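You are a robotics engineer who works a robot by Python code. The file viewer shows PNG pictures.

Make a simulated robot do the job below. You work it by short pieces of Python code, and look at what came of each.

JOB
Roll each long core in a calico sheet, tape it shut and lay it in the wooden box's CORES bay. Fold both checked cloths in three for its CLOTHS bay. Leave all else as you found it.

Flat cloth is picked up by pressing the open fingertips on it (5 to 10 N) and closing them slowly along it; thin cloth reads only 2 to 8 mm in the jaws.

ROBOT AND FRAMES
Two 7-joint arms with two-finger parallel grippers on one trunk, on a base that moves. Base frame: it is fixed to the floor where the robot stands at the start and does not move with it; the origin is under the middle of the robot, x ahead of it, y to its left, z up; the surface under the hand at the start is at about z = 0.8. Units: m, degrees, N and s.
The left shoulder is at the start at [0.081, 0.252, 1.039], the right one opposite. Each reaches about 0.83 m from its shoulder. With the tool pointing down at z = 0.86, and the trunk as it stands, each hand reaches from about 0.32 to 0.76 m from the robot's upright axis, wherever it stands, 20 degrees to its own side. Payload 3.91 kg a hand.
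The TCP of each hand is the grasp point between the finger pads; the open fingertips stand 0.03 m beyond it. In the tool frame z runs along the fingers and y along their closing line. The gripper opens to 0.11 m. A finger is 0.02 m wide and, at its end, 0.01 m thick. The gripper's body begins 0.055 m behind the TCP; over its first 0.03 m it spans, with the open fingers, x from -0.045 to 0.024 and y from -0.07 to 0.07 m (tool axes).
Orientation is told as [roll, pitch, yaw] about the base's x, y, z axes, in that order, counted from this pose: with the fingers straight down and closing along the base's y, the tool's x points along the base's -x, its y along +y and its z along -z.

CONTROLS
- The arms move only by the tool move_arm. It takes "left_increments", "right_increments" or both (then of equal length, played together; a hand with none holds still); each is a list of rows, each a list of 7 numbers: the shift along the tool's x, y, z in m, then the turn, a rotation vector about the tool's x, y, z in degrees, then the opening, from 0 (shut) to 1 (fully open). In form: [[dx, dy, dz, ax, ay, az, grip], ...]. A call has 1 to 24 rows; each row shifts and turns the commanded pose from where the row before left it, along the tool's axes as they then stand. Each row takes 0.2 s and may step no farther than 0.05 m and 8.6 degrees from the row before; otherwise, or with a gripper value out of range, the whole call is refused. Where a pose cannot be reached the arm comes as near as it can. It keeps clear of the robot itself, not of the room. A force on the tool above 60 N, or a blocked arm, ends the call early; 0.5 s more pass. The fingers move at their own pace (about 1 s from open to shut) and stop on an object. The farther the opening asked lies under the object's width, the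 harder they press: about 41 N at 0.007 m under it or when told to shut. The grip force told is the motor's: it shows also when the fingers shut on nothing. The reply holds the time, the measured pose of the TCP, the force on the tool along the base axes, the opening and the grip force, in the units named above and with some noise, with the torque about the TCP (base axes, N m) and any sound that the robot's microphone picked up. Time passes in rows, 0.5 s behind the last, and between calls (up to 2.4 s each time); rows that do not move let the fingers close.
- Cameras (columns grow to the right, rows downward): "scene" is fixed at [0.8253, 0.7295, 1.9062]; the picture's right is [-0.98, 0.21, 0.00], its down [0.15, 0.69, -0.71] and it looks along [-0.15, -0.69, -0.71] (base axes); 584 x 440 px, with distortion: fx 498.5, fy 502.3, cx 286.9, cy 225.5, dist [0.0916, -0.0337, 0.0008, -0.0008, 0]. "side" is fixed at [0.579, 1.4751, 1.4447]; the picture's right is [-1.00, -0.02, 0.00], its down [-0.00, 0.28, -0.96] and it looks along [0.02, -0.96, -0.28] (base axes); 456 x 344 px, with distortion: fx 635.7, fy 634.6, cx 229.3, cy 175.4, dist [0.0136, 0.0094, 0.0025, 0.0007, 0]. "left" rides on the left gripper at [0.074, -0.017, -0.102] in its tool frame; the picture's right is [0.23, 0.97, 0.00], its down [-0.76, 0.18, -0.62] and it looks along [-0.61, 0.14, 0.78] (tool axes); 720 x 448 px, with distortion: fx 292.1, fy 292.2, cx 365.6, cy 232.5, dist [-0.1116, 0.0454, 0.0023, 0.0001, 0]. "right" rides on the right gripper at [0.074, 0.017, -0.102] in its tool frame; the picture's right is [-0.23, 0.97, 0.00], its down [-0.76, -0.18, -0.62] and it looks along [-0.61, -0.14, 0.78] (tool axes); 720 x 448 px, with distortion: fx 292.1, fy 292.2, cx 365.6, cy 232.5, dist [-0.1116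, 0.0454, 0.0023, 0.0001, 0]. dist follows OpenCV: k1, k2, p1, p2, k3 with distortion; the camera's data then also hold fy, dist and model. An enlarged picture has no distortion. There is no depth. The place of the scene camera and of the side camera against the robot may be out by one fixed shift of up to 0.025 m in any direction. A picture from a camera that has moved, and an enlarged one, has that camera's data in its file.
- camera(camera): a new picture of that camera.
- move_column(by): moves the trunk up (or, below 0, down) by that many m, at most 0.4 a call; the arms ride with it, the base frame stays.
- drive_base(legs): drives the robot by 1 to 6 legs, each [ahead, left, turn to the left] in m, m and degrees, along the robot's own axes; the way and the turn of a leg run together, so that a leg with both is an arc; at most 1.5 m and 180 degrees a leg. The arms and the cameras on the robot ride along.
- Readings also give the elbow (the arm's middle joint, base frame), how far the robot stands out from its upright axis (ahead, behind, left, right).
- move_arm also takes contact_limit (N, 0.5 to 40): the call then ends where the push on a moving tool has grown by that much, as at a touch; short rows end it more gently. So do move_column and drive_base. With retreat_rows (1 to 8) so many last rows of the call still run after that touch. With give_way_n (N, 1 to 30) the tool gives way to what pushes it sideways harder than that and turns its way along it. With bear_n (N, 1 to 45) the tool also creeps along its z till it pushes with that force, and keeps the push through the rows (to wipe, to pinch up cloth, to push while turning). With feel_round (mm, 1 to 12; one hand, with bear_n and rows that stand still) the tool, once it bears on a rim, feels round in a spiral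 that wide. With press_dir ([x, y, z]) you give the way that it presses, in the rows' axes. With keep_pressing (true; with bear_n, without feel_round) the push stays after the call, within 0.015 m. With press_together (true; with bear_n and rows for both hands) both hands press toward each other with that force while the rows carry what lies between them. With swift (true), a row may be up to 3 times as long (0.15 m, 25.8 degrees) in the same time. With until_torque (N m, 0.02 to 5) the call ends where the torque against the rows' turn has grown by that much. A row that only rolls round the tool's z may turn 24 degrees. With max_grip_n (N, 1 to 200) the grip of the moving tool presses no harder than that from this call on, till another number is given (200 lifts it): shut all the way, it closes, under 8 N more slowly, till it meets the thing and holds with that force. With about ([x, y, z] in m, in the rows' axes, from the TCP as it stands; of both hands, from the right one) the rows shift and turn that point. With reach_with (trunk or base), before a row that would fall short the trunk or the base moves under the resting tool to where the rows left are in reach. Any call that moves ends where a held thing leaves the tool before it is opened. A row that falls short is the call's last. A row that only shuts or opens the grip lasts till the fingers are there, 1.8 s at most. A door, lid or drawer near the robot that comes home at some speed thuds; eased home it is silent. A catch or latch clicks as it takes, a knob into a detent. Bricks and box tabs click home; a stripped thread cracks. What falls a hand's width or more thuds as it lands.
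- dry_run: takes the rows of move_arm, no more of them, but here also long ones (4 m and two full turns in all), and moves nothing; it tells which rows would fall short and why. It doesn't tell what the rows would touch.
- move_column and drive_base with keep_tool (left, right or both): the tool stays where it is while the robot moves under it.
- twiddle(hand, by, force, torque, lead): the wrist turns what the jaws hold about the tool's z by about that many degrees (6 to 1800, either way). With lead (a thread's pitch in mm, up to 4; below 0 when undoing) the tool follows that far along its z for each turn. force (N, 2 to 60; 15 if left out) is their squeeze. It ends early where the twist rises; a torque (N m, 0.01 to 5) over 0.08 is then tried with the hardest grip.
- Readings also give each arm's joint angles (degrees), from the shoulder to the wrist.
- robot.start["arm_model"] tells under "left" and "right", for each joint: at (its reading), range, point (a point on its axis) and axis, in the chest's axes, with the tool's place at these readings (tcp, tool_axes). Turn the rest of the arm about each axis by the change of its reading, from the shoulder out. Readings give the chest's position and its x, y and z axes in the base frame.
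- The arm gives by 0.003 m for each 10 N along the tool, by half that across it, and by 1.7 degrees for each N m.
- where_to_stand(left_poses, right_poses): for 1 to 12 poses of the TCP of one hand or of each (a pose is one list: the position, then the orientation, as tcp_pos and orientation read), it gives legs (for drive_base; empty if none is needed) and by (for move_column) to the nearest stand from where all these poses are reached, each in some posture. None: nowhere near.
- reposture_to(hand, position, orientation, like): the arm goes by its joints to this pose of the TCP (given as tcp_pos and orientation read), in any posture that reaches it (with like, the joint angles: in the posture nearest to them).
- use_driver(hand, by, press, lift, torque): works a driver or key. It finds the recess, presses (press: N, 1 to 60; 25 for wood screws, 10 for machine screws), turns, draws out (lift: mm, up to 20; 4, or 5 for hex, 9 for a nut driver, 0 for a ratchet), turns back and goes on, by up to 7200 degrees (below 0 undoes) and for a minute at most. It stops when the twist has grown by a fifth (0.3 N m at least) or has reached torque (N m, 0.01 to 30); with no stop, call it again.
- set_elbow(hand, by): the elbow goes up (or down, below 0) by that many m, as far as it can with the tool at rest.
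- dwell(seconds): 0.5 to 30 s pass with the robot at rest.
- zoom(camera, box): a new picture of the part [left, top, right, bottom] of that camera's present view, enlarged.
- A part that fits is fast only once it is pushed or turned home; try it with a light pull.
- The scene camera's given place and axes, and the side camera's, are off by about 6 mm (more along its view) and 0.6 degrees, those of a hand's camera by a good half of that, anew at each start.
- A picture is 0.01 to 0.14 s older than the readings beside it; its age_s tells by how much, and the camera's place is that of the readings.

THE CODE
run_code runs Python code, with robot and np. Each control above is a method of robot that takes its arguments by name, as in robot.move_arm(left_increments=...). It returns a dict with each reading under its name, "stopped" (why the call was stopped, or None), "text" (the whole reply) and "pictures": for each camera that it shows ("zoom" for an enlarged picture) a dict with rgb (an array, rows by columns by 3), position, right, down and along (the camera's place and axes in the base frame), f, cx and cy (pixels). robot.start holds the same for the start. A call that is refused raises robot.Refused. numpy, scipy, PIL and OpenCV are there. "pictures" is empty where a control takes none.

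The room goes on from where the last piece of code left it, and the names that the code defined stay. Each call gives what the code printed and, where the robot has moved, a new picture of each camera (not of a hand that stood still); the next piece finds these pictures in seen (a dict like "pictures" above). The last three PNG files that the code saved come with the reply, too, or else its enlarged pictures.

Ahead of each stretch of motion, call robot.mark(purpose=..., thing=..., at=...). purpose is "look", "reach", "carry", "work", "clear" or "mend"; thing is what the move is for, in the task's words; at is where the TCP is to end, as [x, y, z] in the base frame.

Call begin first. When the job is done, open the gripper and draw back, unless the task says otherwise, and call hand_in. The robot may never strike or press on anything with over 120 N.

Request:
begin()

```text
The code runs in /workdir/runs/start0.
t: 0.0
left_tcp_pos: [0.4314, -0.0511, 1.0719]
left_orientation: [-0.6, 0.1, -0.1]
left_ft_force: [0.0, 0.0, 0.0]
left_torque: [0.0, 0.0, 0.0]
left_gripper_width: 0.11
left_grasp_force: 0.1
left_joint angles: [153.7, 4.5, -87.0, 84.7, -60.2, 96.9, -97.0]
left_elbow: [0.3689, 0.2478, 1.2069]
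right_tcp_pos: [0.3783, -0.4632, 1.0476]
right_orientation: [-0.2, -0.3, -0.3]
right_ft_force: [0.0, 0.0, 0.0]
right_torque: [0.0, 0.0, 0.0]
right_gripper_width: 0.11
right_grasp_force: 0.0
right_joint angles: [38.6, 108.0, 17.5, 110.5, -64.9, 103.6, -154.1]
right_elbow: [0.1001, -0.566, 1.1521]
trunk travel left (down, up): [-0.3, 0.214]
robot x, y, heading: [0.0003, -0.0025, -0.1]
stands out: [0.48, 0.32, 0.32, 0.64]
chest position: [0.0641, -0.0001, 1.0498]
chest axes: [[0.8327, 0.0, -0.5537], [0.0, 1.0, 0.0], [0.5537, 0.0, 0.8327]]
at 0 s; pictures: scene, right, left, side
```

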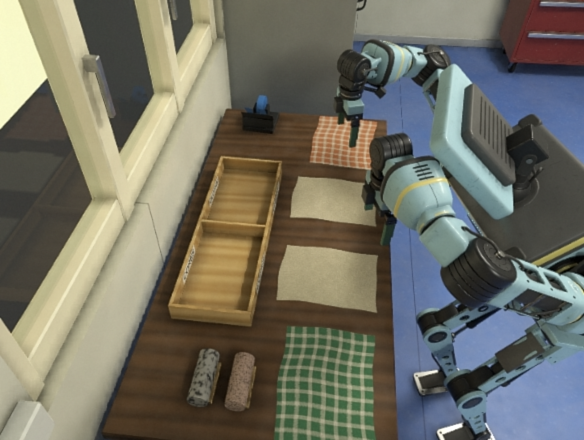

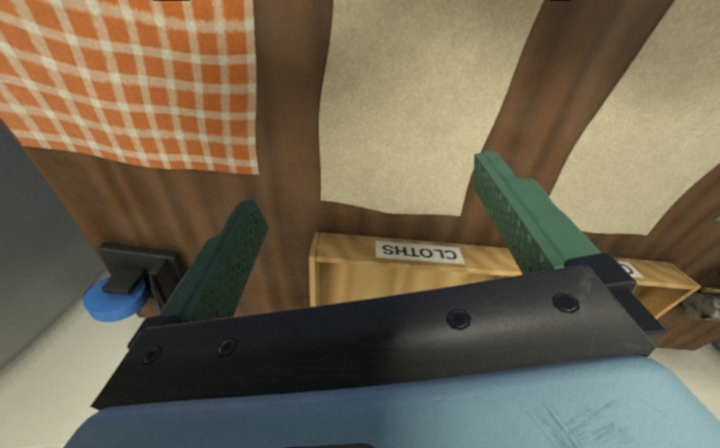

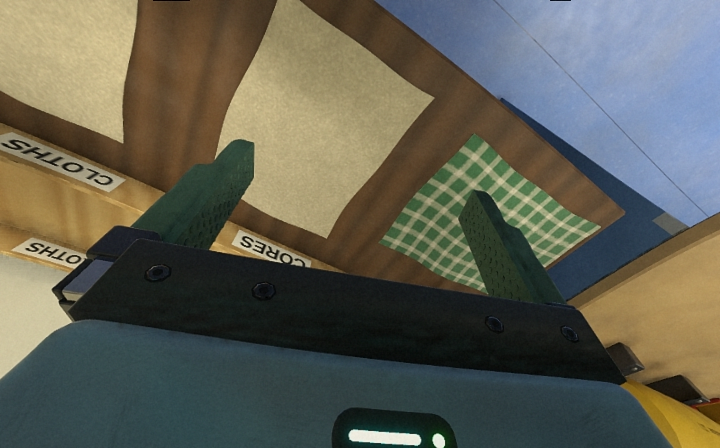

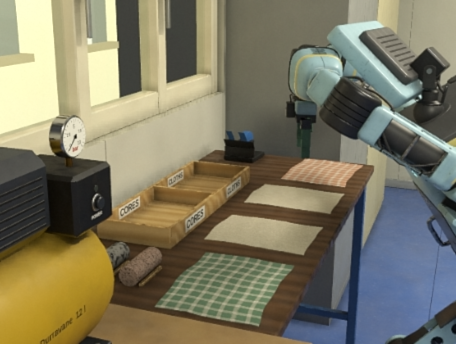

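```python
import numpy as np, cv2
from PIL import Image
print(robot.start.keys())
for k,v in robot.start['pictures'].items():
    print(k,{a:(b if a!='rgb' else b.shape) for a,b in v.items()})
print(robot.start['arm_model'])
z=robot.zoom(camera='scene',box=[160,320,290,430]); Image.fromarray(z['pictures']['zoom']['rgb']).save('a.png')
print({a:(b if a!='rgb' else b.shape) for a,b in z['pictures']['zoom'].items()})
z=robot.zoom(camera='scene',box=[215,80,315,155]); Image.fromarray(z['pictures']['zoom']['rgb']).save('b.png')
z=robot.zoom(camera='side',box=[200,115,290,183]); Image.fromarray(z['pictures']['zoom']['rgb']).save('c.png')
```

```text
dict_keys(['stopped', 'text', 't', 'left_tcp_pos', 'left_orientation', 'left_ft_force', 'left_torque', 'left_gripper_width', 'left_grasp_force', 'left_joint angles', 'left_elbow', 'right_tcp_pos', 'right_orientation', 'right_ft_force', 'right_torque', 'right_gripper_width', 'right_grasp_force', 'right_joint angles', 'right_elbow', 'trunk travel left (down, up)', 'robot x, y, heading', 'stands out', 'chest position', 'chest axes', 'pictures', 'arm_model'])
scene {'position': array([0.8253, 0.7295, 1.9062]), 'right': array([-0.9785,  0.2063,  0.    ]), 'down': array([ 0.1462,  0.6934, -0.7056]), 'along': array([-0.1456, -0.6904, -0.7086]), 'f': 498.5, 'cx': 286.9, 'cy': 225.5, 'fy': 502.3, 'dist': array([ 0.0916, -0.0337,  0.0008, -0.0008,  0.    ]), 'model': 'radial', 'age_s': 0.077, 'rgb': (440, 584, 3)}
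right {'position': array([ 0.3042, -0.4447,  1.1485]), 'right': array([ 0.2318,  0.9728, -0.0027]), 'down': array([ 0.7576, -0.1788,  0.6277]), 'along': array([ 0.6101, -0.1475, -0.7784]), 'f': 292.1, 'cx': 365.6, 'cy': 232.5, 'fy': 292.2, 'dist': array([-1.116e-01,  4.540e-02,  2.300e-03,  1.000e-04,  0.000e+00]), 'model': 'radial', 'age_s': 0.067, 'rgb': (448, 720, 3)}
left {'position': array([ 0.3583, -0.0667,  1.1739]), 'right': array([-0.2263,  0.974 , -0.0096]), 'down': array([0.7624, 0.1832, 0.6206]), 'along': array([ 0.6063,  0.1332, -0.7841]), 'f': 292.1, 'cx': 365.6, 'cy': 232.5, 'fy': 292.2, 'dist': array([-1.116e-01,  4.540e-02,  2.300e-03,  1.000e-04,  0.000e+00]), 'model': 'radial', 'age_s': 0.097, 'rgb': (448, 720, 3)}
side {'position': array([0.579 , 1.4751, 1.4447]), 'right': array([-0.9999, -0.0168,  0.    ]), 'down': array([-0.0047,  0.2825, -0.9592]), 'along': array([ 0.0161, -0.9591, -0.2826]), 'f': 635.7, 'cx': 229.3, 'cy': 175.4, 'fy': 634.6, 'dist': array([0.0136, 0.0094, 0.0025, 0.0007, 0.    ]), 'model': 'radial', 'age_s': 0.069, 'rgb': (344, 456, 3)}
{'left': {'at': [153.69, 4.5, -86.98, 84.74, -60.25, 96.91, -97.05], 'range': [[-66.0, 170.0], [-23.0, 147.0], [-147.0, 147.0], [2.0, 144.0], [-164.0, 164.0], [-115.0, 115.0], [-172.0, 172.0]], 'point': [[0.02, 0.182, 0.0], [0.02, 0.252, 0.0], [0.0641, 0.2598, 0.0892], [0.1667, 0.2482, 0.3002], [0.1827, 0.1566, 0.3439], [0.1886, -0.049, 0.3804], [0.2189, -0.0496, 0.3346]], 'axis': [[0.0, -1.0, 0.0], [-0.8964, 0.0, 0.4432], [-0.4419, -0.0784, -0.8936], [0.897, -0.0525, -0.4389], [-0.0281, 0.9842, -0.1751], [0.8281, 0.121, 0.5473], [-0.5524, 0.0103, 0.8335]], 'slides': [False, False, False, False, False, False, False], 'tcp': [0.2935, -0.051, 0.2221], 'tool_axes': [[-0.8335, 0.0017, -0.5524], [0.0071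, 0.9999, -0.0076], [0.5524, -0.0103, -0.8335]]}, 'right': {'at': [38.62, 107.98, 17.55, 110.5, -64.9, 103.63, -154.13], 'range': [[-66.0, 170.0], [-23.0, 147.0], [-147.0, 147.0], [2.0, 144.0], [-164.0, 164.0], [-115.0, 115.0], [-172.0, 172.0]], 'point': [[0.02, -0.182, 0.0], [0.02, -0.252, 0.0], [0.0008, -0.347, 0.0241], [-0.0271, -0.5658, 0.1048], [0.0321, -0.5502, 0.1873], [0.1569, -0.4624, 0.33], [0.1876, -0.4626, 0.2843]], 'axis': [[0.0, -1.0, 0.0], [-0.7813, 0.0, -0.6242], [-0.1927, -0.9512, 0.2412], [-0.8016, 0.2943, 0.5203], [0.5975, 0.4203, 0.6829], [-0.3561, 0.9021, -0.2436], [0.5574, -0.0042, -0.8303]], 'slides': [False, False, False, False, False, False, False], 'tcp': [0.2628, -0.4632, 0.1723], 'tool_axes': [[-0.8302, 0.0055, -0.5574], [0.0069, 1.0, -0.0004], [0.5574, -0.0042, -0.8303]]}}
{'position': array([0.8253, 0.7295, 1.9062]), 'right': array([-0.9785,  0.2063,  0.    ]), 'down': array([ 0.1462,  0.6934, -0.7056]), 'along': array([-0.1456, -0.6904, -0.7086]), 'f': 2061.4, 'cx': 545.2, 'cy': -384.1, 'age_s': 0.077, 'rgb': (443, 584, 3)}
at 0 s; pictures: a.png, b.png, c.png
```

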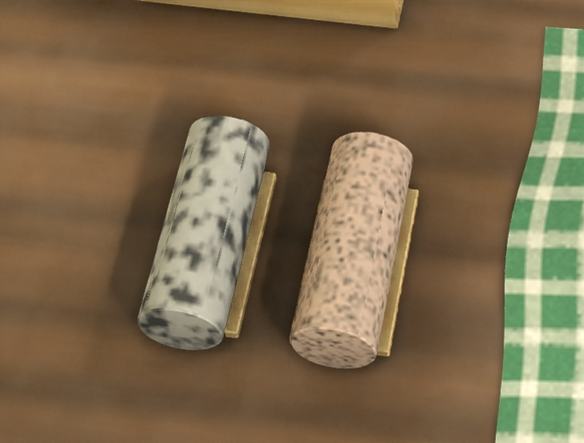

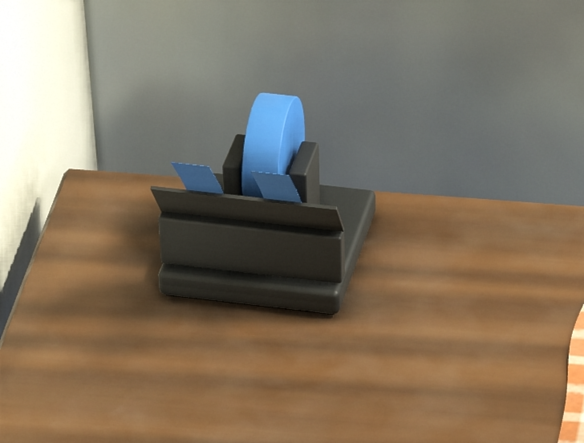

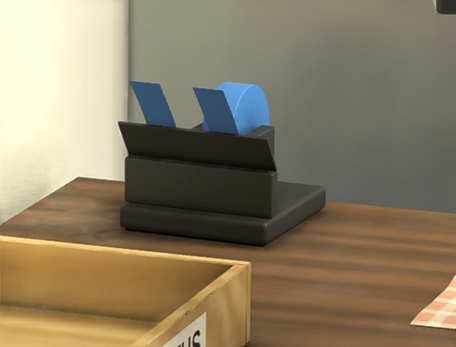

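```python
import pickle
def Z(cam,box,name=None):
    p=robot.zoom(camera=cam,box=box)['pictures']['zoom']
    if name: Image.fromarray(p['rgb']).save(name)
    return p
def ray(p,u,v):
    fx=p['f']; fy=p.get('fy',fx)
    if 'dist' in p:
        K=np.array([[fx,0,p['cx']],[0,fy,p['cy']],[0,0,1]])
        xy=cv2.undistortPointsIter(np.array([[[u,v]]],float),K,np.array(p['dist']),None,None,(cv2.TERM_CRITERIA_COUNT|cv2.TERM_CRITERIA_EPS,100,1e-9))[0,0]
    else: xy=[(u-p['cx'])/fx,(v-p['cy'])/fy]
    d=xy[0]*np.array(p['right'])+xy[1]*np.array(p['down'])+np.array(p['along'])
    return np.array(p['position']),d/np.linalg.norm(d)
def onz(p,u,v,z):
    o,d=ray(p,u,v); return o+d*(z-o[2])/d[2]
def tri(*obs):
    A=np.zeros((3,3));b=np.zeros(3);rs=[]
    for p,u,v in obs:
        o,d=ray(p,u,v);M=np.eye(3)-np.outer(d,d);A+=M;b+=M@o;rs.append((o,M))
    x=np.linalg.solve(A,b)
    return x,[round(float(np.linalg.norm(M@(x-o))),4) for o,M in rs]
def proj(p,X):
    X=np.atleast_2d(np.array(X,float))-np.array(p['position'])
    c=np.stack([X@np.array(p['right']),X@np.array(p['down']),X@np.array(p['along'])],1)
    x=c[:,0]/c[:,2];y=c[:,1]/c[:,2]
    if 'dist' in p:
        k1,k2,p1,p2,k3=p['dist'];r2=x*x+y*y;f=1+k1*r2+k2*r2*r2+k3*r2**3
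        x,y=x*f+2*p1*x*y+p2*(r2+2*x*x),y*f+p1*(r2+2*y*y)+2*p2*x*y
    return np.stack([x*p['f']+p['cx'],y*p.get('fy',p['f'])+p['cy']],1)
def ortho(p,z,x0,x1,y0,y1,s=1000,grid=0.05,name=None):
    # top view: image up=+x, image left=+y
    xs=x1-np.arange(int((x1-x0)*s))/s; ys=y1-np.arange(int((y1-y0)*s))/s
    Xg,Yg=np.meshgrid(xs,ys,indexing='ij')
    P=np.stack([Xg.ravel(),Yg.ravel(),np.full(Xg.size,z)],1)
    uv=proj(p,P).reshape(Xg.shape+(2,)).astype(np.float32)
    im=cv2.remap(p['rgb'],uv[...,0],uv[...,1],cv2.INTER_CUBIC)
    if grid:
        ov=im.copy()
        for x in np.arange(np.ceil(x0/grid)*grid,x1,grid):
            r=int(round((x1-x)*s)); cv2.line(ov,(0,r),(im.shape[1],r),(0,255,255),1); cv2.putText(im,'%.2f'%x,(2,r-2),0,0.4,(255,255,0),1);cv2.putText(ov,'%.2f'%x,(2,r-2),0,0.4,(255,255,0),1)
        for y in np.arange(np.ceil(y0/grid)*grid,y1,grid):
            c=int(round((y1-y)*s)); cv2.line(ov,(c,0),(c,im.shape[0]),(0,255,255),1); cv2.putText(im,'%.2f'%y,(c+2,12),0,0.35,(255,255,0),1);cv2.putText(ov,'%.2f'%y,(c+2,12),0,0.35,(255,255,0),1)
        im=cv2.addWeighted(im,0.7,ov,0.3,0)
    if name: Image.fromarray(im).save(name)
    return im
np.set_printoptions(precision=4,suppress=True,linewidth=150)
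S0=robot.start['pictures']
ortho(S0['scene'],0.8,0.25,1.1,-1.1,0.6,s=900,grid=0.1,name='a.png')
zs1=Z('scene',[150,140,400,330],'b.png')
zd1=Z('side',[80,150,380,344],'c.png')
```

```text
at 0 s; pictures: a.png, b.png, c.png
```

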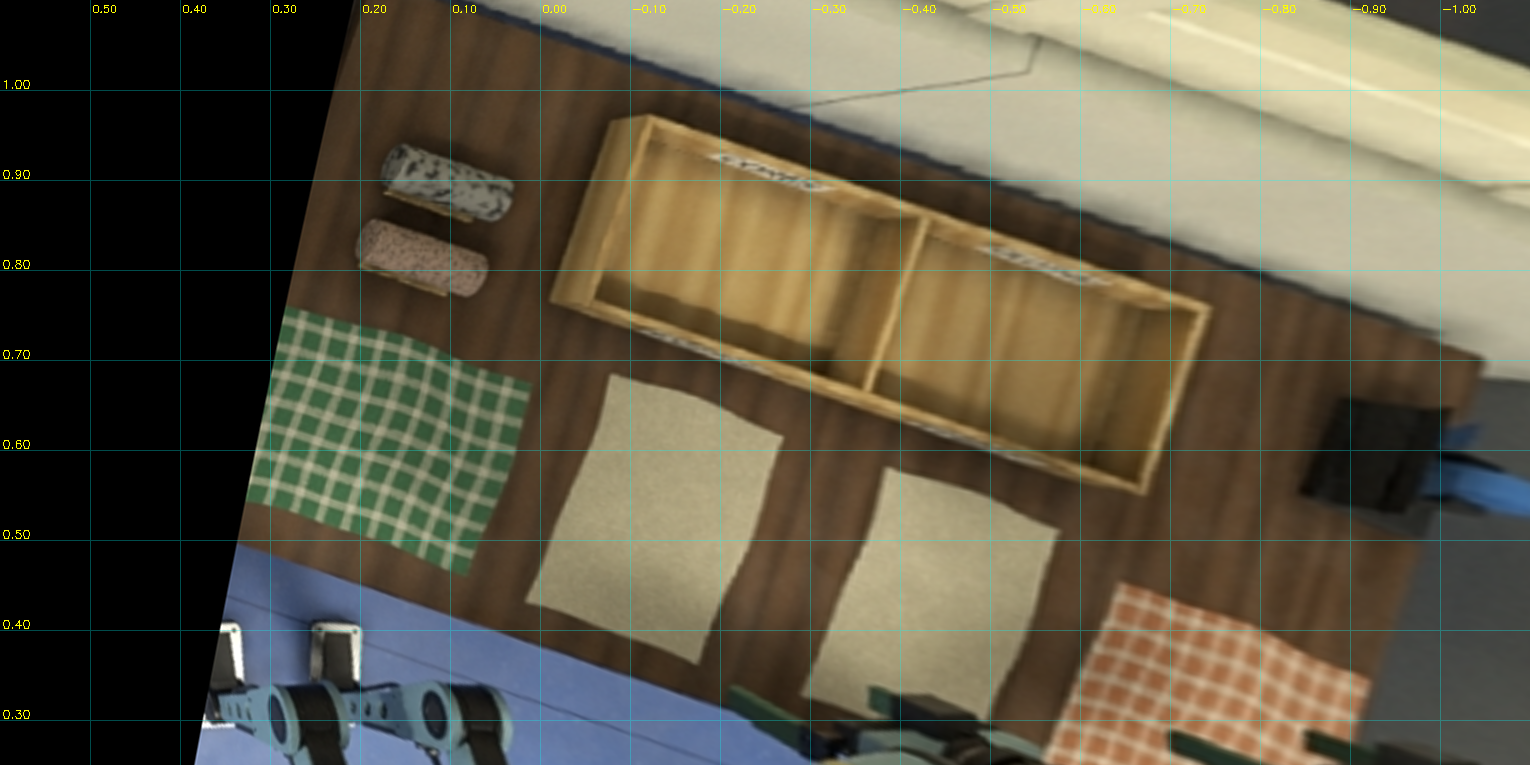

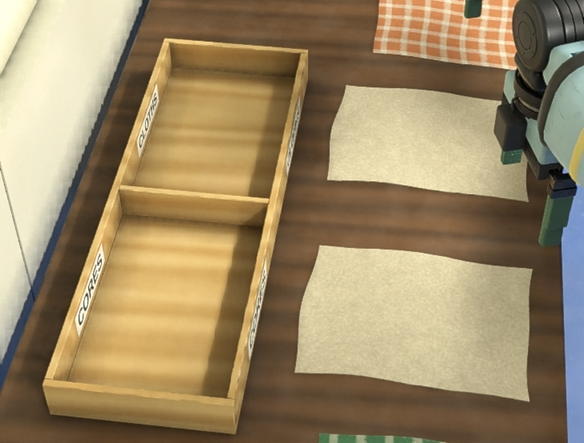

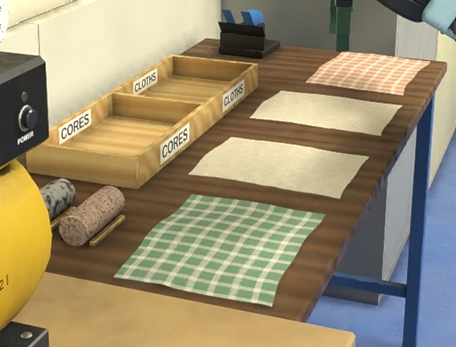

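```python
sc,sd,L0,R0=S0['scene'],S0['side'],S0['left'],S0['right']
# sheet A (left one) corners
obs={'A_farL':[(zs1,295.5,372.5),(zd1,188.5,175.5),(L0,327,239)],
     'A_nearL':[(zs1,529.5,401),(zd1,339,198.5),(L0,434,98)],
     'A_farR':[(zs1,320,246),(zd1,230,136.5)],
     'A_nearR':[(zs1,532,268.5),(zd1,369,156)],
     'B_farL':[(zs1,328,179.5),(zd1,249,119.5),(L0,124,143),(R0,461,216)],
     'B_farR':[(zs1,345.5,85.5),(zd1,279,90.5),(R0,321,201)],
     'B_nearL':[(zs1,528,201.5),(zd1,381,136)],
     'G_farR':[(sc,287,325),(zd1,191,194.5),(L0,379,243)],
     'G_nearR':[(sc,375,335.5),(zd1,325.5,214.5),(L0,475,133)],
     'G_nearL':[(zd1,272.5,306.5),(L0,602,229)],
     'O_farL':[(zs1,373.5,52),(zd1,305,82),(R0,258.5,174)]}
for k,o in obs.items():
    print(k,*tri(*o),'| z=.8:',[onz(p,u,v,0.8)[:2].round(3) for p,u,v in o])
a=Z('left',[330,90,690,314],'a.png')
b=Z('right',[40,180,280,330],'b.png')
c=Z('side',[80,220,200,310],'c.png')
```

```text
A_farL [ 0.6755 -0.0667  0.81  ] [0.0097, 0.0062, 0.0073] | z=.8: [array([ 0.684, -0.076]), array([ 0.673, -0.102]), array([ 0.676, -0.063])]
A_nearL [0.4259 0.0255 0.8115] [0.0086, 0.0047, 0.0046] | z=.8: [array([0.431, 0.018]), array([ 0.418, -0.006]), array([0.424, 0.031])]
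A_farR [ 0.6095 -0.2553  0.8149] [0.0077, 0.0077] | z=.8: [array([ 0.614, -0.266]), array([ 0.603, -0.303])]
A_nearR [ 0.3566 -0.168   0.8098] [0.0081, 0.0081] | z=.8: [array([ 0.361, -0.173]), array([ 0.345, -0.202])]
B_farL [ 0.5715 -0.3688  0.8091] [0.0103, 0.007, 0.0077, 0.0008] | z=.8: [array([ 0.579, -0.383]), array([ 0.565, -0.406]), array([ 0.57 , -0.368]), array([ 0.579, -0.366])]
B_farR [ 0.5048 -0.5582  0.8119] [0.0096, 0.0073, 0.0047] | z=.8: [array([ 0.511, -0.573]), array([ 0.497, -0.609]), array([ 0.507, -0.559])]
B_nearL [ 0.3195 -0.2862  0.8052] [0.009, 0.009] | z=.8: [array([ 0.327, -0.287]), array([ 0.308, -0.311])]
G_farR [0.6649 0.0176 0.8111] [0.0097, 0.005, 0.009] | z=.8: [array([0.673, 0.007]), array([ 0.664, -0.018]), array([0.664, 0.024])]
G_nearR [0.4533 0.091  0.8125] [0.0093, 0.005, 0.0051] | z=.8: [array([0.459, 0.083]), array([0.446, 0.058]), array([0.452, 0.098])]
G_nearL [0.5391 0.3689 0.8128] [0.0001, 0.0001] | z=.8: [array([0.538, 0.346]), array([0.545, 0.384])]
O_farL [ 0.445  -0.6253  0.8119] [0.0108, 0.0084, 0.0048] | z=.8: [array([ 0.452, -0.642]), array([ 0.434, -0.677]), array([ 0.446, -0.627])]
at 0 s; pictures: a.png, b.png, c.png
```

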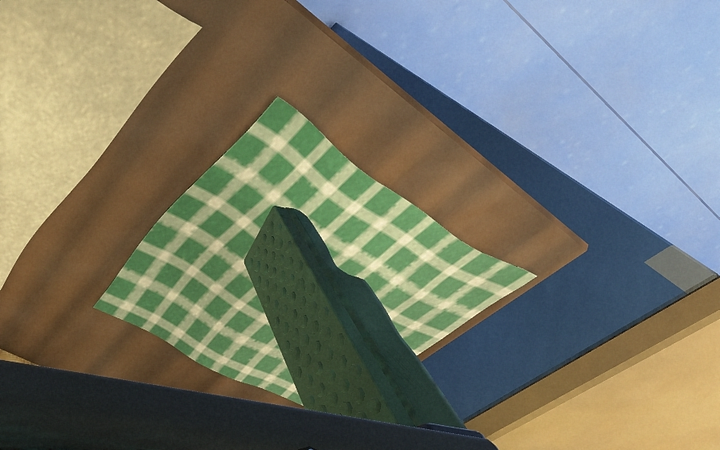

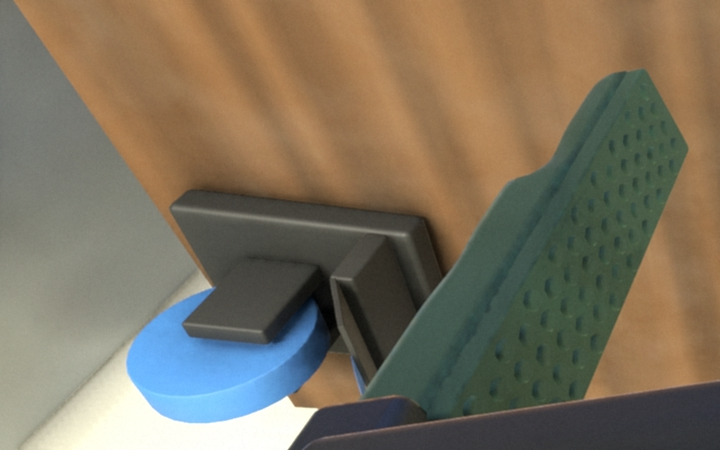

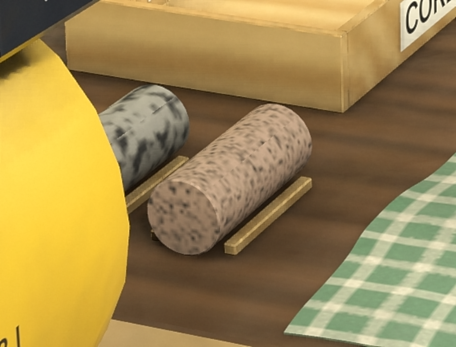

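```python
zs2=Z('scene',[160,215,300,320],'a.png')
zs3=Z('scene',[225,85,285,135],'b.png')
zd3=Z('side',[215,122,272,165],'c.png')
```

```text
at 0 s; pictures: a.png, b.png, c.png
```

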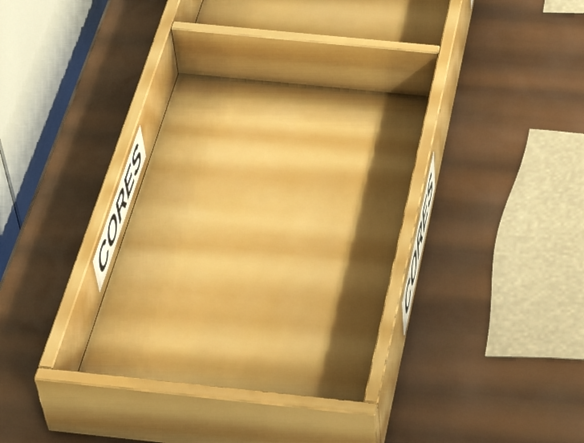

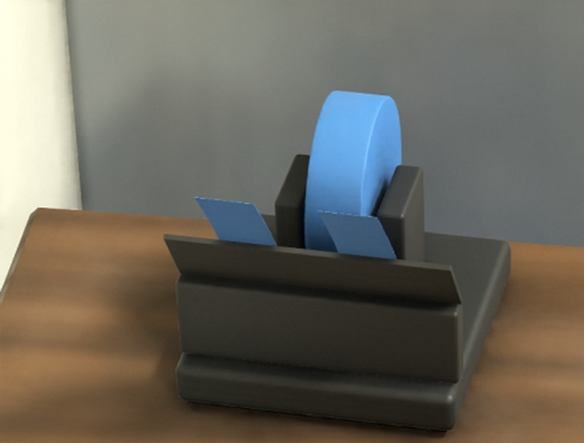

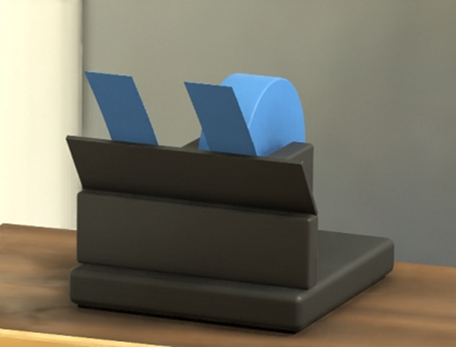

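```python
zs4=Z('scene',[160,320,290,430],'a.png')
zr1=Z('right',[230,130,710,330],'b.png')
zs5=Z('scene',[300,100,420,250],'c.png')
```

```text
at 0 s; pictures: a.png, b.png, c.png
```

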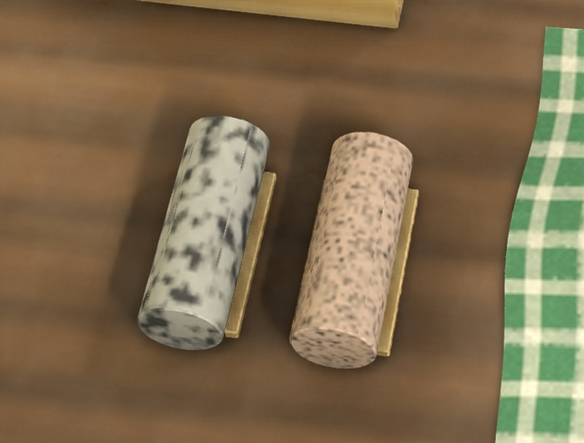

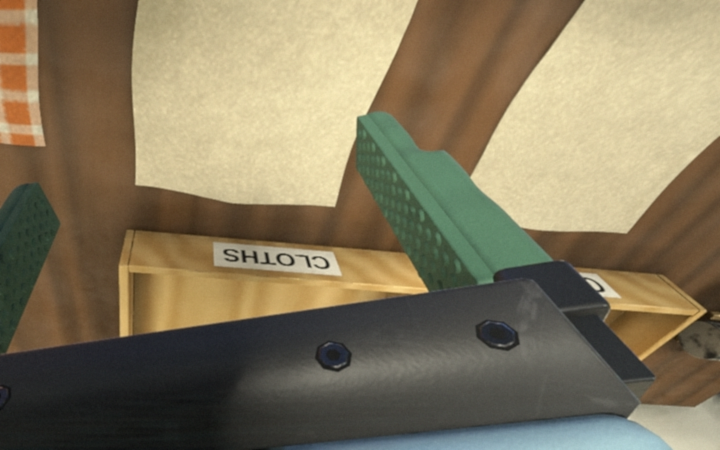

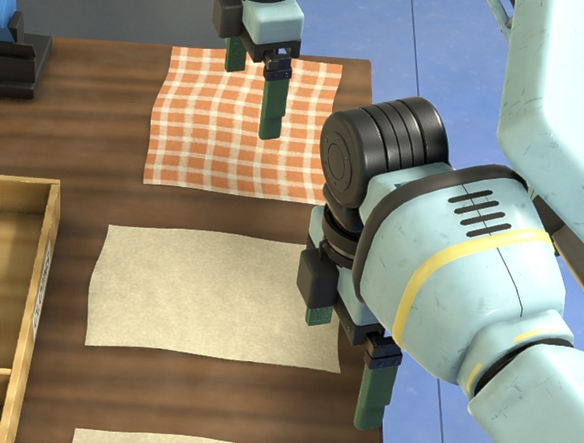

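```python
from scipy.optimize import least_squares
from scipy.spatial.transform import Rotation as Rot
zl1=a
camof={id(zs1):'scene',id(zs2):'scene',id(zs3):'scene',id(zs4):'scene',id(zs5):'scene',id(sc):'scene',id(zd1):'side',id(zd3):'side',id(sd):'side',id(L0):'left',id(zl1):'left',id(R0):'right',id(zr1):'right',id(b):'right',id(c):'side'}
zr0,zd2=b,c
obs={'A_farL':[(zs2,485.5,355.5),(zd1,188.5,175.5),(L0,327,239),(zr1,627,233)],
     'A_nearL':[(zs1,529.5,401),(zd1,339,198.5),(zl1,202,26)],
     'A_farR':[(zs2,529.5,129),(zd1,230,136.5)],
     'A_nearR':[(zs1,532,268.5),(zd1,369,156)],
     'B_farL':[(zs5,85.5,345),(zd1,249,119.5),(L0,124,143),(zr1,335,206)],
     'B_farR':[(zs5,109,225),(zd1,279,90.5),(zr1,135.5,184)],
     'B_nearL':[(zs5,339.5,373),(zd1,381,136)],
     'G_farR':[(zs4,546,27),(zd1,191,194.5),(zl1,93,306)],
     'G_nearR':[(sc,375,335.5),(zd1,325.5,214.5),(zl1,278,96)],
     'G_nearL':[(zd1,272.5,306.5),(zl1,537,275)],
     'O_farL':[(zs5,143.5,183),(zd1,305,82),(zr1,45.5,146)],
     'O_farR':[(zs5,172.5,46.5),(R0,23,146)],
     'O_nearR':[(zs5,342,64.5),(zd1,431,60)],
     'Bx_nLb':[(zs1,235,433),(zd2,344,111),(zr1,664,276)],
     '#Bx_nLt':[(zs2,381,414),(zd1,138,159.5),(zr1,706,313)],
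     '#Bx_nRt':[(zs5,60,179),(zd1,259,60),(zr1,119,265)],
     '#T1a':[(zs3,194,197),(zd3,84,71)],'#T1b':[(zs3,252,202),(zd3,131,75)],
     '#T2a':[(zs3,318,211),(zd3,184,82)],'#T2b':[(zs3,378,217),(zd3,232,86)],
     '#Lip_a':[(zs3,164,236),(zd3,66,137)],'#Lip_b':[(zs3,451,267),(zd3,302,163),(zr0,334,279)],
     }
def corr(p,x):
    q=dict(p);Rm=Rot.from_rotvec(x[3:6]).as_matrix()
    q['position']=np.array(p['position'])+x[:3]
    for k in('right','down','along'): q[k]=Rm@np.array(p[k])
    return q
cams=['scene','side','left','right'];names=list(obs)
X0=np.array([tri(*obs[n])[0] for n in names])
def res(v):
    r=[];C={k:v[6*i:6*i+6] for i,k in enumerate(cams)};zt=v[24];X=v[25:].reshape(-1,3)
    for k in cams:
        r+=list(C[k][:3]/(0.015 if k in('scene','side') else 0.003))+list(C[k][3:]/np.radians(0.5 if k in('scene','side') else 0.3))
    for n,x in zip(names,X):
        if n[0]!='#': r.append((x[2]-zt)/0.001)
        for p,u,w in obs[n]:
            r+=list((proj(corr(p,C[camof[id(p)]]),x)[0]-[u,w])/1.2)
    return np.array(r)
sol=least_squares(res,np.r_[np.zeros(24),0.8,X0.ravel()],loss='soft_l1')
v=sol.x;CC={k:v[6*i:6*i+6] for i,k in enumerate(cams)}
for k in cams: print(k,CC[k][:3],np.degrees(CC[k][3:]))
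print('zt',v[24],'rms',np.sqrt(np.mean(sol.fun**2)))
TH=np.radians(-18.9)
def toT(X):
    X=np.array(X,float);c_,s_=np.cos(TH),np.sin(TH);Y=X.copy();Y[...,0]=c_*X[...,0]+s_*X[...,1];Y[...,1]=-s_*X[...,0]+c_*X[...,1];return Y
def toB(X):
    X=np.array(X,float);c_,s_=np.cos(TH),np.sin(TH);Y=X.copy();Y[...,0]=c_*X[...,0]-s_*X[...,1];Y[...,1]=s_*X[...,0]+c_*X[...,1];return Y
PT={}
for n,x in zip(names,v[25:].reshape(-1,3)): PT[n]=toT(x);print(n,x,toT(x))
```

```text
scene [ 0.0012  0.0094 -0.0065] [-0.1302  0.2871 -0.1506]
side [ 0.0081  0.0023 -0.0049] [0.3273 0.5278 0.1543]
left [ 0.0025 -0.0016 -0.0007] [-0.1248 -0.1901 -0.0389]
right [-0.0035  0.0011  0.0012] [-0.8115 -0.0916  0.4593]
zt 0.8007615777917232 rms 1.447411915506267
A_farL [ 0.6781 -0.0659  0.8007] [0.6629 0.1573 0.8007]
A_nearL [0.4263 0.0281 0.8008] [0.3942 0.1647 0.8008]
A_farR [ 0.6087 -0.256   0.8007] [ 0.6589 -0.045   0.8007]
A_nearR [ 0.356  -0.1626  0.8008] [ 0.3895 -0.0386  0.8008]
B_farL [ 0.5732 -0.3695  0.8012] [ 0.662  -0.1639  0.8012]
B_farR [ 0.5042 -0.5615  0.8007] [ 0.6589 -0.3679  0.8007]
B_nearL [ 0.3214 -0.2764  0.8005] [ 0.3936 -0.1573  0.8005]
G_farR [0.6675 0.0205 0.8002] [0.6249 0.2356 0.8002]
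G_nearR [0.4554 0.0942 0.8012] [0.4004 0.2366 0.8012]
G_nearL [0.5443 0.3743 0.8011] [0.3937 0.5304 0.8011]
O_farL [ 0.4456 -0.6305  0.8007] [ 0.6258 -0.4522  0.8007]
O_farR [ 0.3328 -0.9225  0.8007] [ 0.6136 -0.765   0.8007]
O_nearR [ 0.1272 -0.8226  0.8006] [ 0.3868 -0.737   0.8006]
Bx_nLb [0.7582 0.0012 0.8008] [0.7169 0.2467 0.8008]
#Bx_nLt [0.7559 0.0011 0.8527] [0.7148 0.2459 0.8527]
#Bx_nRt [ 0.5557 -0.5871  0.8585] [ 0.716  -0.3754  0.8585]
#T1a [ 0.6421 -0.8479  0.9146] [ 0.8821 -0.5942  0.9146]
#T1b [ 0.6198 -0.8386  0.9151] [ 0.8581 -0.5926  0.9151]
#T2a [ 0.5949 -0.8271  0.9148] [ 0.8307 -0.5898  0.9148]
#T2b [ 0.5725 -0.8161  0.9158] [ 0.806  -0.5867  0.9158]
#Lip_a [ 0.6512 -0.8868  0.8735] [ 0.9033 -0.628   0.8735]
#Lip_b [ 0.5388 -0.8387  0.8738] [ 0.7814 -0.619   0.8738]
at 0 s; pictures: none, as the robot has not moved
```

```python
def fix(p,cam): return corr(p,CC[cam]) if cam in('scene','side') else p
def orthoT(p,z,u0,u1,v0,v1,s=1000,grid=0.05,name=None):
    us=u1-np.arange(int((u1-u0)*s))/s; vs=v1-np.arange(int((v1-v0)*s))/s
    Ug,Vg=np.meshgrid(us,vs,indexing='ij')
    P=toB(np.stack([Ug.ravel(),Vg.ravel(),np.full(Ug.size,z)],1))
    uv=proj(p,P); dep=(P-p['position'])@p['along']; 
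    lat=np.linalg.norm(P-p['position'],axis=1)
    uv[(dep<0.45*lat)]=-99
    uv=uv.reshape(Ug.shape+(2,)).astype(np.float32)
    im=cv2.remap(p['rgb'],uv[...,0],uv[...,1],cv2.INTER_CUBIC)
    if grid:
        ov=im.copy()
        for x in np.arange(np.ceil(u0/grid)*grid,u1,grid):
            r=int(round((u1-x)*s)); cv2.line(ov,(0,r),(im.shape[1],r),(0,255,255),1)
            for I in(im,ov): cv2.putText(I,'%.2f'%x,(2,r-2),0,0.4,(255,0,255),1)
        for y in np.arange(np.ceil(v0/grid)*grid,v1,grid):
            c_=int(round((v1-y)*s)); cv2.line(ov,(c_,0),(c_,im.shape[0]),(0,255,255),1)
            for I in(im,ov): cv2.putText(I,'%.2f'%y,(c_+2,12),0,0.4,(255,0,255),1)
        im=cv2.addWeighted(im,0.7,ov,0.3,0)
    if name: Image.fromarray(im).save(name)
    return im
orthoT(fix(sc,'scene'),0.801,0.3,1.05,-0.85,0.6,s=1000,grid=0.05,name='a.png')
zs4c=fix(zs4,'scene');zd2c=fix(zd2,'side')
# near end faces of the cores
print('pink end',toT(tri((zs4c,333,347),(zd2c,183,216))[0]))
for n,(e1,e2,l,r,t1) in {'pink':((333,347),(372,150),(290,341),(377,353),(372,132)),'grey':((181,329),(229,135),(138,323),(225,335),(229,116))}.items():
    A_=toT(onz(zs4c,*e1,0.825));B_=toT(onz(zs4c,*e2,0.825))
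    print(n,A_,B_,np.linalg.norm(A_-B_),'dia',np.linalg.norm(onz(zs4c,*l,0.825)-onz(zs4c,*r,0.825)))
def circ(c_,r,axis=(0,1,0),n=40):
    ax=np.array(axis,float);ax/=np.linalg.norm(ax);e1=np.cross(ax,[0,0,1]);e1/=np.linalg.norm(e1);e2=np.cross(e1,ax)
    t=np.linspace(0,2*np.pi,n);return np.array(c_)+r*(np.outer(np.cos(t),e1)+np.outer(np.sin(t),e2))
def draw(p,curves,name=None,scale=1,col=(255,0,0)):
    im=cv2.resize(p['rgb'],None,fx=scale,fy=scale,interpolation=cv2.INTER_CUBIC)
    for C_ in curves:
        uv=(proj(p,toB(C_))+0.5)*scale-0.5
        if len(uv)==1: cv2.circle(im,tuple(np.round(uv[0]).astype(int)),3,col,1)
        else: cv2.polylines(im,[np.round(uv*16).astype(np.int32)],False,col,1,cv2.LINE_AA,4)
    if name: Image.fromarray(im).save(name)
    return im
for nm,(u,w) in {'Lt_far':(44,381),'Lt_near':(238,399),'Rt_far':(165,38),'Rt_near':(308.5,50),'div_far':(121,188),'div_near':(270,201)}.items():
    print(nm,toT(onz(fix(zs1,'scene'),u,w,0.856)))
```

```text
pink end [0.7133 0.4709 0.8262]
pink [0.7137 0.4704 0.825 ] [0.7141 0.349  0.825 ] 0.12137075250923096 dia 0.04829723865448954
grey [0.7982 0.4704 0.825 ] [0.7994 0.3495 0.825 ] 0.1208695310822185 dia 0.048943653200206015
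Lt_far [0.9272 0.243  0.856 ]
Lt_near [0.7133 0.2405 0.856 ]
Rt_far [ 0.9264 -0.3765  0.856 ]
Rt_near [ 0.7146 -0.3745  0.856 ]
div_far [ 0.9155 -0.0618  0.856 ]
div_near [ 0.7239 -0.0621  0.856 ]
at 0 s; pictures: a.png
```

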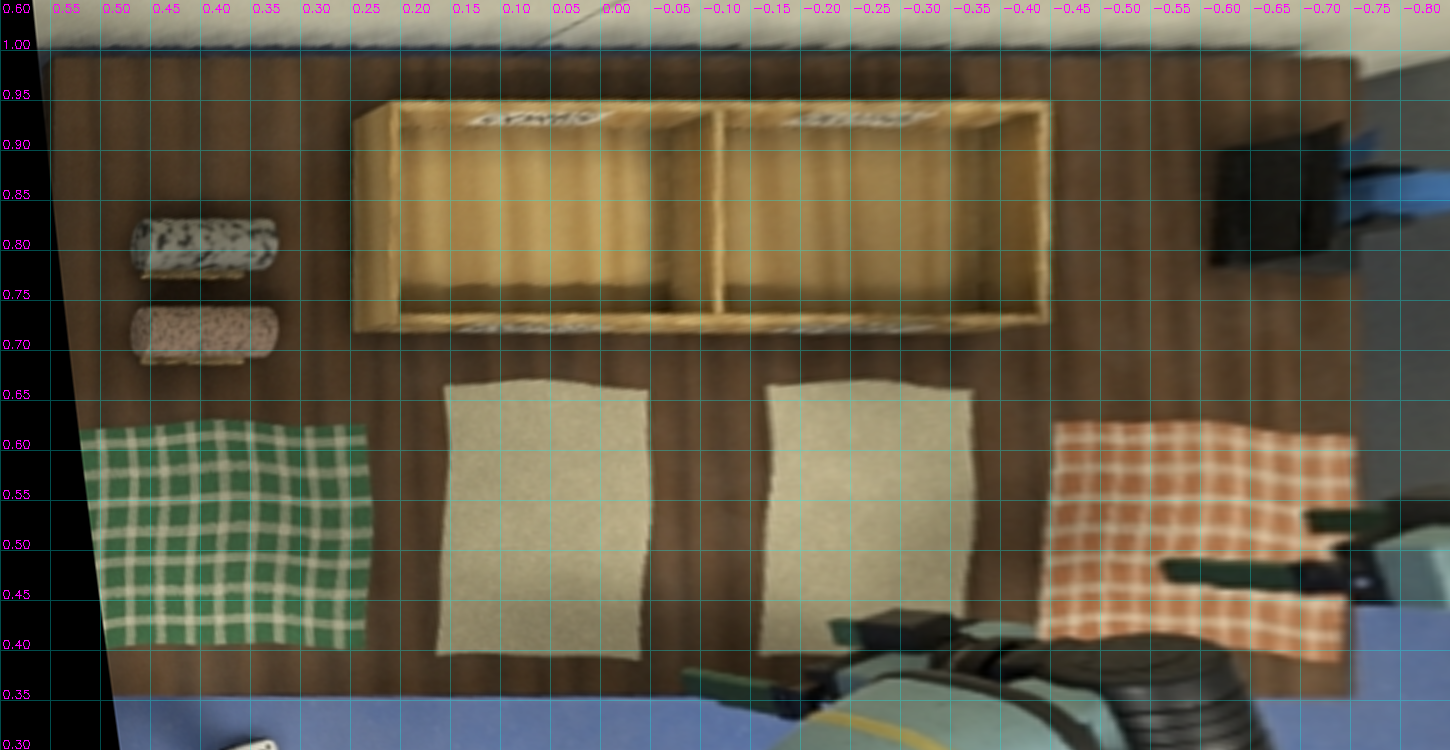

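```python
R00=np.diag([-1.,1,-1])
RTB=Rot.from_euler('z',TH).as_matrix()
def rpy2R(o): return Rot.from_euler('xyz',o,degrees=True).as_matrix()@R00
def R2rpy(R): return Rot.from_matrix(R@R00).as_euler('xyz',degrees=True)
def RT(yaw=0,tu=0,tv=0):
    # tool orientation in table frame: yaw about z, then lean: tu>0 fingers point toward +u, tv>0 fingers point toward +v
    return Rot.from_euler('x',tv,degrees=True).as_matrix()@Rot.from_euler('y',-tu,degrees=True).as_matrix()@Rot.from_euler('z',yaw,degrees=True).as_matrix()@R00
def poseB(p,R): return [float(x) for x in np.r_[toB(p),R2rpy(RTB@R)]]
def wts(l=None,r=None):
    kw={}
    if l: kw['left_poses']=[poseB(*x) for x in l]
    if r: kw['right_poses']=[poseB(*x) for x in r]
    o=robot.where_to_stand(**kw); print(o['text']); return o
print(RT(90,30)[:,2],RT(90,0,30)[:,2])
Y=RT(90)
o=wts(l=[([0.714,0.41,0.84],Y)])
o=wts(l=[([0.799,0.41,0.84],Y)])
o=wts(l=[([0.799,0.41,0.84],Y),([0.714,0.41,0.84],Y),([0.52,0.06,0.84],Y),([0.41,0.06,0.83],Y),([0.52,-0.26,0.84],Y)])
o=wts(l=[([0.799,0.41,0.84],RT(90,20)),([0.714,0.41,0.84],Y),([0.52,0.06,0.84],Y),([0.41,0.06,0.83],Y),([0.52,-0.26,0.84],Y)])
o=wts(l=[([0.714,0.41,0.84],Y),([0.52,0.06,0.84],Y),([0.41,0.06,0.83],Y)],r=[([0.82,-0.59,0.92],RT(90+90,0,-35))])
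print(o.keys())
```

```text
[ 0.5    0.    -0.866] [ 0.     0.5   -0.866]
legs: [[0.225, 0.0, 0.0]]
by: 0.0
legs: [[0.225, -0.075, 0.0], [0.0, 0.0, -15.0]]
by: 0.0
legs: [[0.225, -0.15, 0.0], [0.0, 0.0, -30.0]]
by: 0.2
legs: [[0.225, -0.15, 0.0], [0.0, 0.0, -30.0]]
by: 0.2
legs: [[0.225, -0.075, 0.0]]
by: 0.1
dict_keys(['stopped', 'text', 'legs', 'by', 'pictures'])
at 0 s; pictures: scene, side
```

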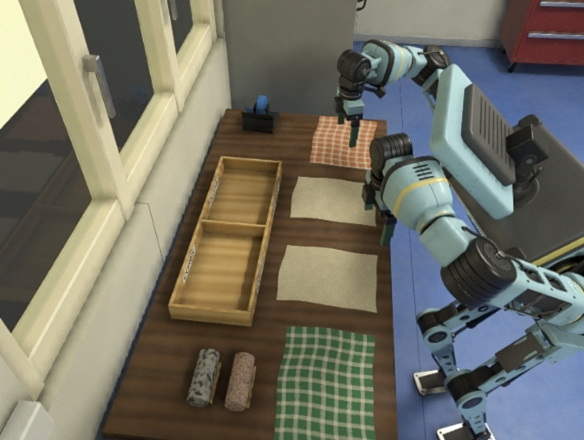

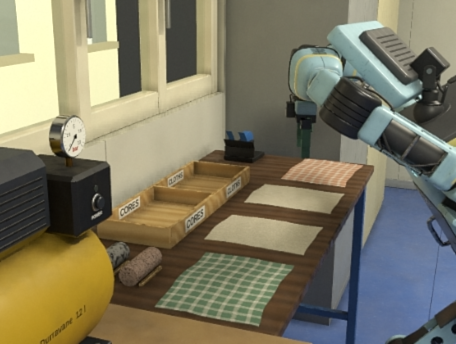

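```python
za=Z('side',[256,120,456,344],'a.png')
zb=Z('scene',[370,180,584,440],'b.png')
AM=robot.start['arm_model']
def fk(arm,q,chp,chR,pts=False):
    m=AM[arm];T=np.eye(4);P=[]
    for i in range(7):
        P.append(chp+chR@(T[:3,:3]@np.array(m['point'][i])+T[:3,3]))
        ax=np.array(m['axis'][i]);ax=ax/np.linalg.norm(ax);pt=np.array(m['point'][i])
        Rm=Rot.from_rotvec(ax*np.radians(q[i]-m['at'][i])).as_matrix()
        Ti=np.eye(4);Ti[:3,:3]=Rm;Ti[:3,3]=pt-Rm@pt;T=T@Ti
    p=chp+chR@(T[:3,:3]@np.array(m['tcp'])+T[:3,3]);R=chR@T[:3,:3]@np.array(m['tool_axes']).T
    return (p,R,np.array(P)) if pts else (p,R)
st=robot.start
chp0=np.array(st['chest position']);chR0=np.array(st['chest axes']).T
for arm in('left','right'):
    p,R,P=fk(arm,st[arm+'_joint angles'],chp0,chR0,True);print(p,R2rpy(R));print(P)
```

```text
[ 0.4315 -0.0511  1.0723] [-0.6079  0.1291 -0.01  ]
[[ 0.0808  0.1819  1.0387]
 [ 0.0808  0.2519  1.0387]
 [ 0.1669  0.2597  1.0886]
 [ 0.3691  0.2481  1.2075]
 [ 0.4067  0.1565  1.2351]
 [ 0.432  -0.049   1.2622]
 [ 0.4318 -0.0497  1.2073]]
[ 0.3784 -0.4633  1.0475] [-0.2444 -0.2146 -0.3622]
[[ 0.0808 -0.1821  1.0387]
 [ 0.0808 -0.2521  1.0387]
 [ 0.0781 -0.3471  1.0695]
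 [ 0.0996 -0.5659  1.1522]
 [ 0.1946 -0.5503  1.188 ]
 [ 0.3776 -0.4625  1.2374]
 [ 0.3779 -0.4627  1.1824]]
at 0 s; pictures: a.png, b.png
```

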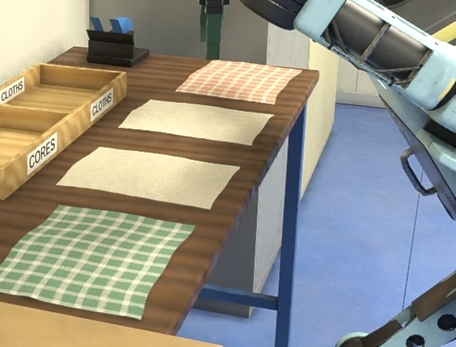

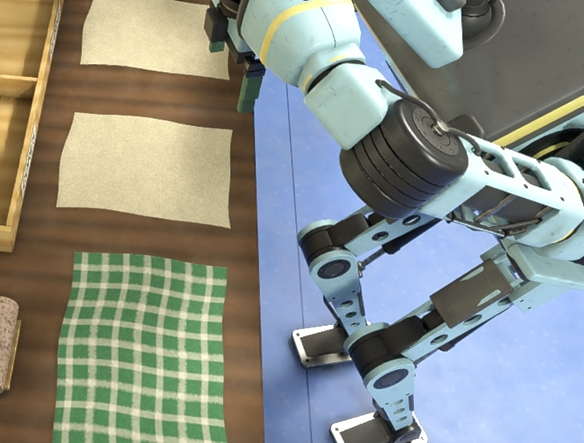

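```python
from scipy.spatial.transform import Slerp
from scipy.interpolate import PchipInterpolator
last=dict(robot.start)
def upd(o):
    global last
    for k,v_ in o.items():
        if k!='pictures': last[k]=v_
    return o
def cur(arm):
    return toT(np.array(last[arm+'_tcp_pos'])),RTB.T@rpy2R(last[arm+'_orientation'])
G={'left':1.0,'right':1.0}
def stat(o=None,arms=('left','right')):
    if o is not None and o.get('stopped'): print('STOPPED:',o['stopped'])
    for a_ in arms:
        p,R=cur(a_)
        print(a_,'pT',p,'rpyT',R2rpy(R).round(1),'F',toT(np.array(last[a_+'_ft_force'])).round(1),'Tq',toT(np.array(last[a_+'_torque'])).round(2),'w',last[a_+'_gripper_width'],'gf',last[a_+'_grasp_force'],'q',last[a_+'_joint angles'])
    x,y,h=last['robot x, y, heading'];print('t',last['t'],'base T',toT([x,y,0])[:2],round(h-np.degrees(TH),1),'trunk',last['trunk travel left (down, up)'])
    if o is not None:
        known=('t:','left_','right_','trunk','robot x','stands','chest')
        ex=[l for l in o['text'].split('\n') if not l.startswith(known)]
        if ex: print('TEXT:',ex)
def sample(start,wps,v=0.04,w=7.5,ease=True,hold=0,nmin=2):
    # start=(p,R,g); wps list of (p,R,g[,v]) ; smooth path through the waypoints
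    P=[np.array(start[0],float)];Rs=[start[1]];g=[start[2]];T=[0]
    for x in wps:
        p=P[-1] if x[0] is None else np.array(x[0],float);R=Rs[-1] if x[1] is None else x[1];gg=g[-1] if x[2] is None else x[2]
        vv=x[3] if len(x)>3 else v
        dt=max(np.linalg.norm(p-P[-1])/vv,np.degrees(Rot.from_matrix(Rs[-1].T@R).magnitude())/w,abs(gg-g[-1])/0.2,0.3)
        P.append(p);Rs.append(R);g.append(gg);T.append(T[-1]+dt)
    T=np.array(T);fp=PchipInterpolator(T,np.array(P));sl=Slerp(T,Rot.from_matrix(Rs))
    n=max(nmin,int(np.ceil(T[-1]+(1.0 if ease else 0))))
    while True:
        s=np.ones(n)
        if ease and n>=4: s[0]=0.55;s[-1]=0.45
        ts=np.minimum(np.cumsum(s)/s.sum()*T[-1],T[-1])
        out=[(fp(t),sl(t).as_matrix(),float(np.interp(t,T,g))) for t in ts]
        pr=[start]+out
        if all(np.linalg.norm(b_[0]-a_[0])<0.049 and np.degrees(Rot.from_matrix(a_[1].T@b_[1]).magnitude())<8.5 for a_,b_ in zip(pr,pr[1:])): break
        n+=1
    return out+[out[-1]]*hold
def torows(start,poses):
    rows=[];p,R=start[0],start[1]
    for q,Q,g in poses:
        rows.append([float(x) for x in np.r_[R.T@(q-p),np.degrees(Rot.from_matrix(R.T@Q).as_rotvec()),min(1,max(0,g))]]);p,R=q,Q
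    return rows
def plan(l=None,r=None,starts=None,**kw):
    out={}
    for a_,wp in(('left',l),('right',r)):
        if wp is None: continue
        s=(*(starts[a_] if starts and a_ in starts else cur(a_)),G[a_]);out[a_]=(s,wp,sample(s,wp,**kw))
    n=max(len(x[2]) for x in out.values());rows={}
    for a_,(s,wp,ps) in out.items():
        if len(ps)<n:
            k2=dict(kw);k2['nmin']=n-kw.get('hold',0);ps=sample(s,wp,**k2)
            ps=ps+[ps[-1]]*(n-len(ps))
        rows[a_]=torows(s,ps)
    return rows
def dry(rows):
    n=len(next(iter(rows.values())))
    if n>24:
        rr={}
        for a_,R_ in rows.items():
            p=np.zeros(3);R=np.eye(3);ps=[]
            for x in R_:
                p=p+R@np.array(x[:3]);R=R@Rot.from_rotvec(np.radians(x[3:6])).as_matrix();ps.append((p,R,x[6]))
            idx=np.unique(np.linspace(0,n-1,24).round().astype(int));rr[a_]=torows((np.zeros(3),np.eye(3)),[ps[i] for i in idx])
        rows=rr
    o=robot.dry_run(**{a_+'_increments':x for a_,x in rows.items()});print('dry',n,'rows:',o['text']);return o
def run(rows,show=True,**kw):
    n=len(next(iter(rows.values())));k=int(np.ceil(n/24));sz=int(np.ceil(n/k))
    for i in range(0,n,sz):
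        o=upd(robot.move_arm(**{a_+'_increments':x[i:i+sz] for a_,x in rows.items()},**kw))
        for a_,x in rows.items(): G[a_]=x[i:i+sz][-1][6]
        if o['stopped']: break
    if show: stat(o,tuple(rows))
    return o
def mark(purpose,thing,at): robot.mark(purpose=purpose,thing=thing,at=[float(x) for x in toB(at)])
def leg_to(u,v_,h=0):
    x,y,hd=last['robot x, y, heading'];d=toB([u,v_,0])[:2]-[x,y];dh=h+np.degrees(TH)-hd
    a_=np.radians(hd+dh/2);k=1/np.sinc(np.radians(dh)/2/np.pi)
    return [float(k*(np.cos(a_)*d[0]+np.sin(a_)*d[1])),float(k*(-np.sin(a_)*d[0]+np.cos(a_)*d[1])),float(dh)]
def drive(u,v_,h=0,**kw):
    o=upd(robot.drive_base(legs=[leg_to(u,v_,h)],**kw));stat(o);return o
W=lambda w:w/0.11
mark('reach','pink core',[0.714,0.41,0.842])
drive(0.085,0.03,0)
rows=plan(l=[([0.714,0.41,0.93],RT(90),W(0.068))])
dry(rows)
```

```text
left pT [ 0.516  -0.0173  1.0719] rpyT [-0.6  0.1  0.1] F [ 0.1 -0.2 -0.2] Tq [ 0.03 -0.01  0.  ] w 0.11 gf 0.1 q [153.7, 4.5, -87.0, 84.7, -60.3, 96.9, -97.0]
right pT [ 0.4641 -0.4297  1.0474] rpyT [-0.2 -0.2 -0.2] F [-0.2  0.2  0. ] Tq [-0.03 -0.02  0.  ] w 0.11 gf 0.0 q [38.6, 108.0, 17.5, 110.5, -64.9, 103.6, -154.1]
t 1.8 base T [0.0835 0.0354] 0.3 trunk [-0.3, 0.214]
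dry 14 rows: every row is in reach
at 2 s; pictures: scene, right, left, side
```

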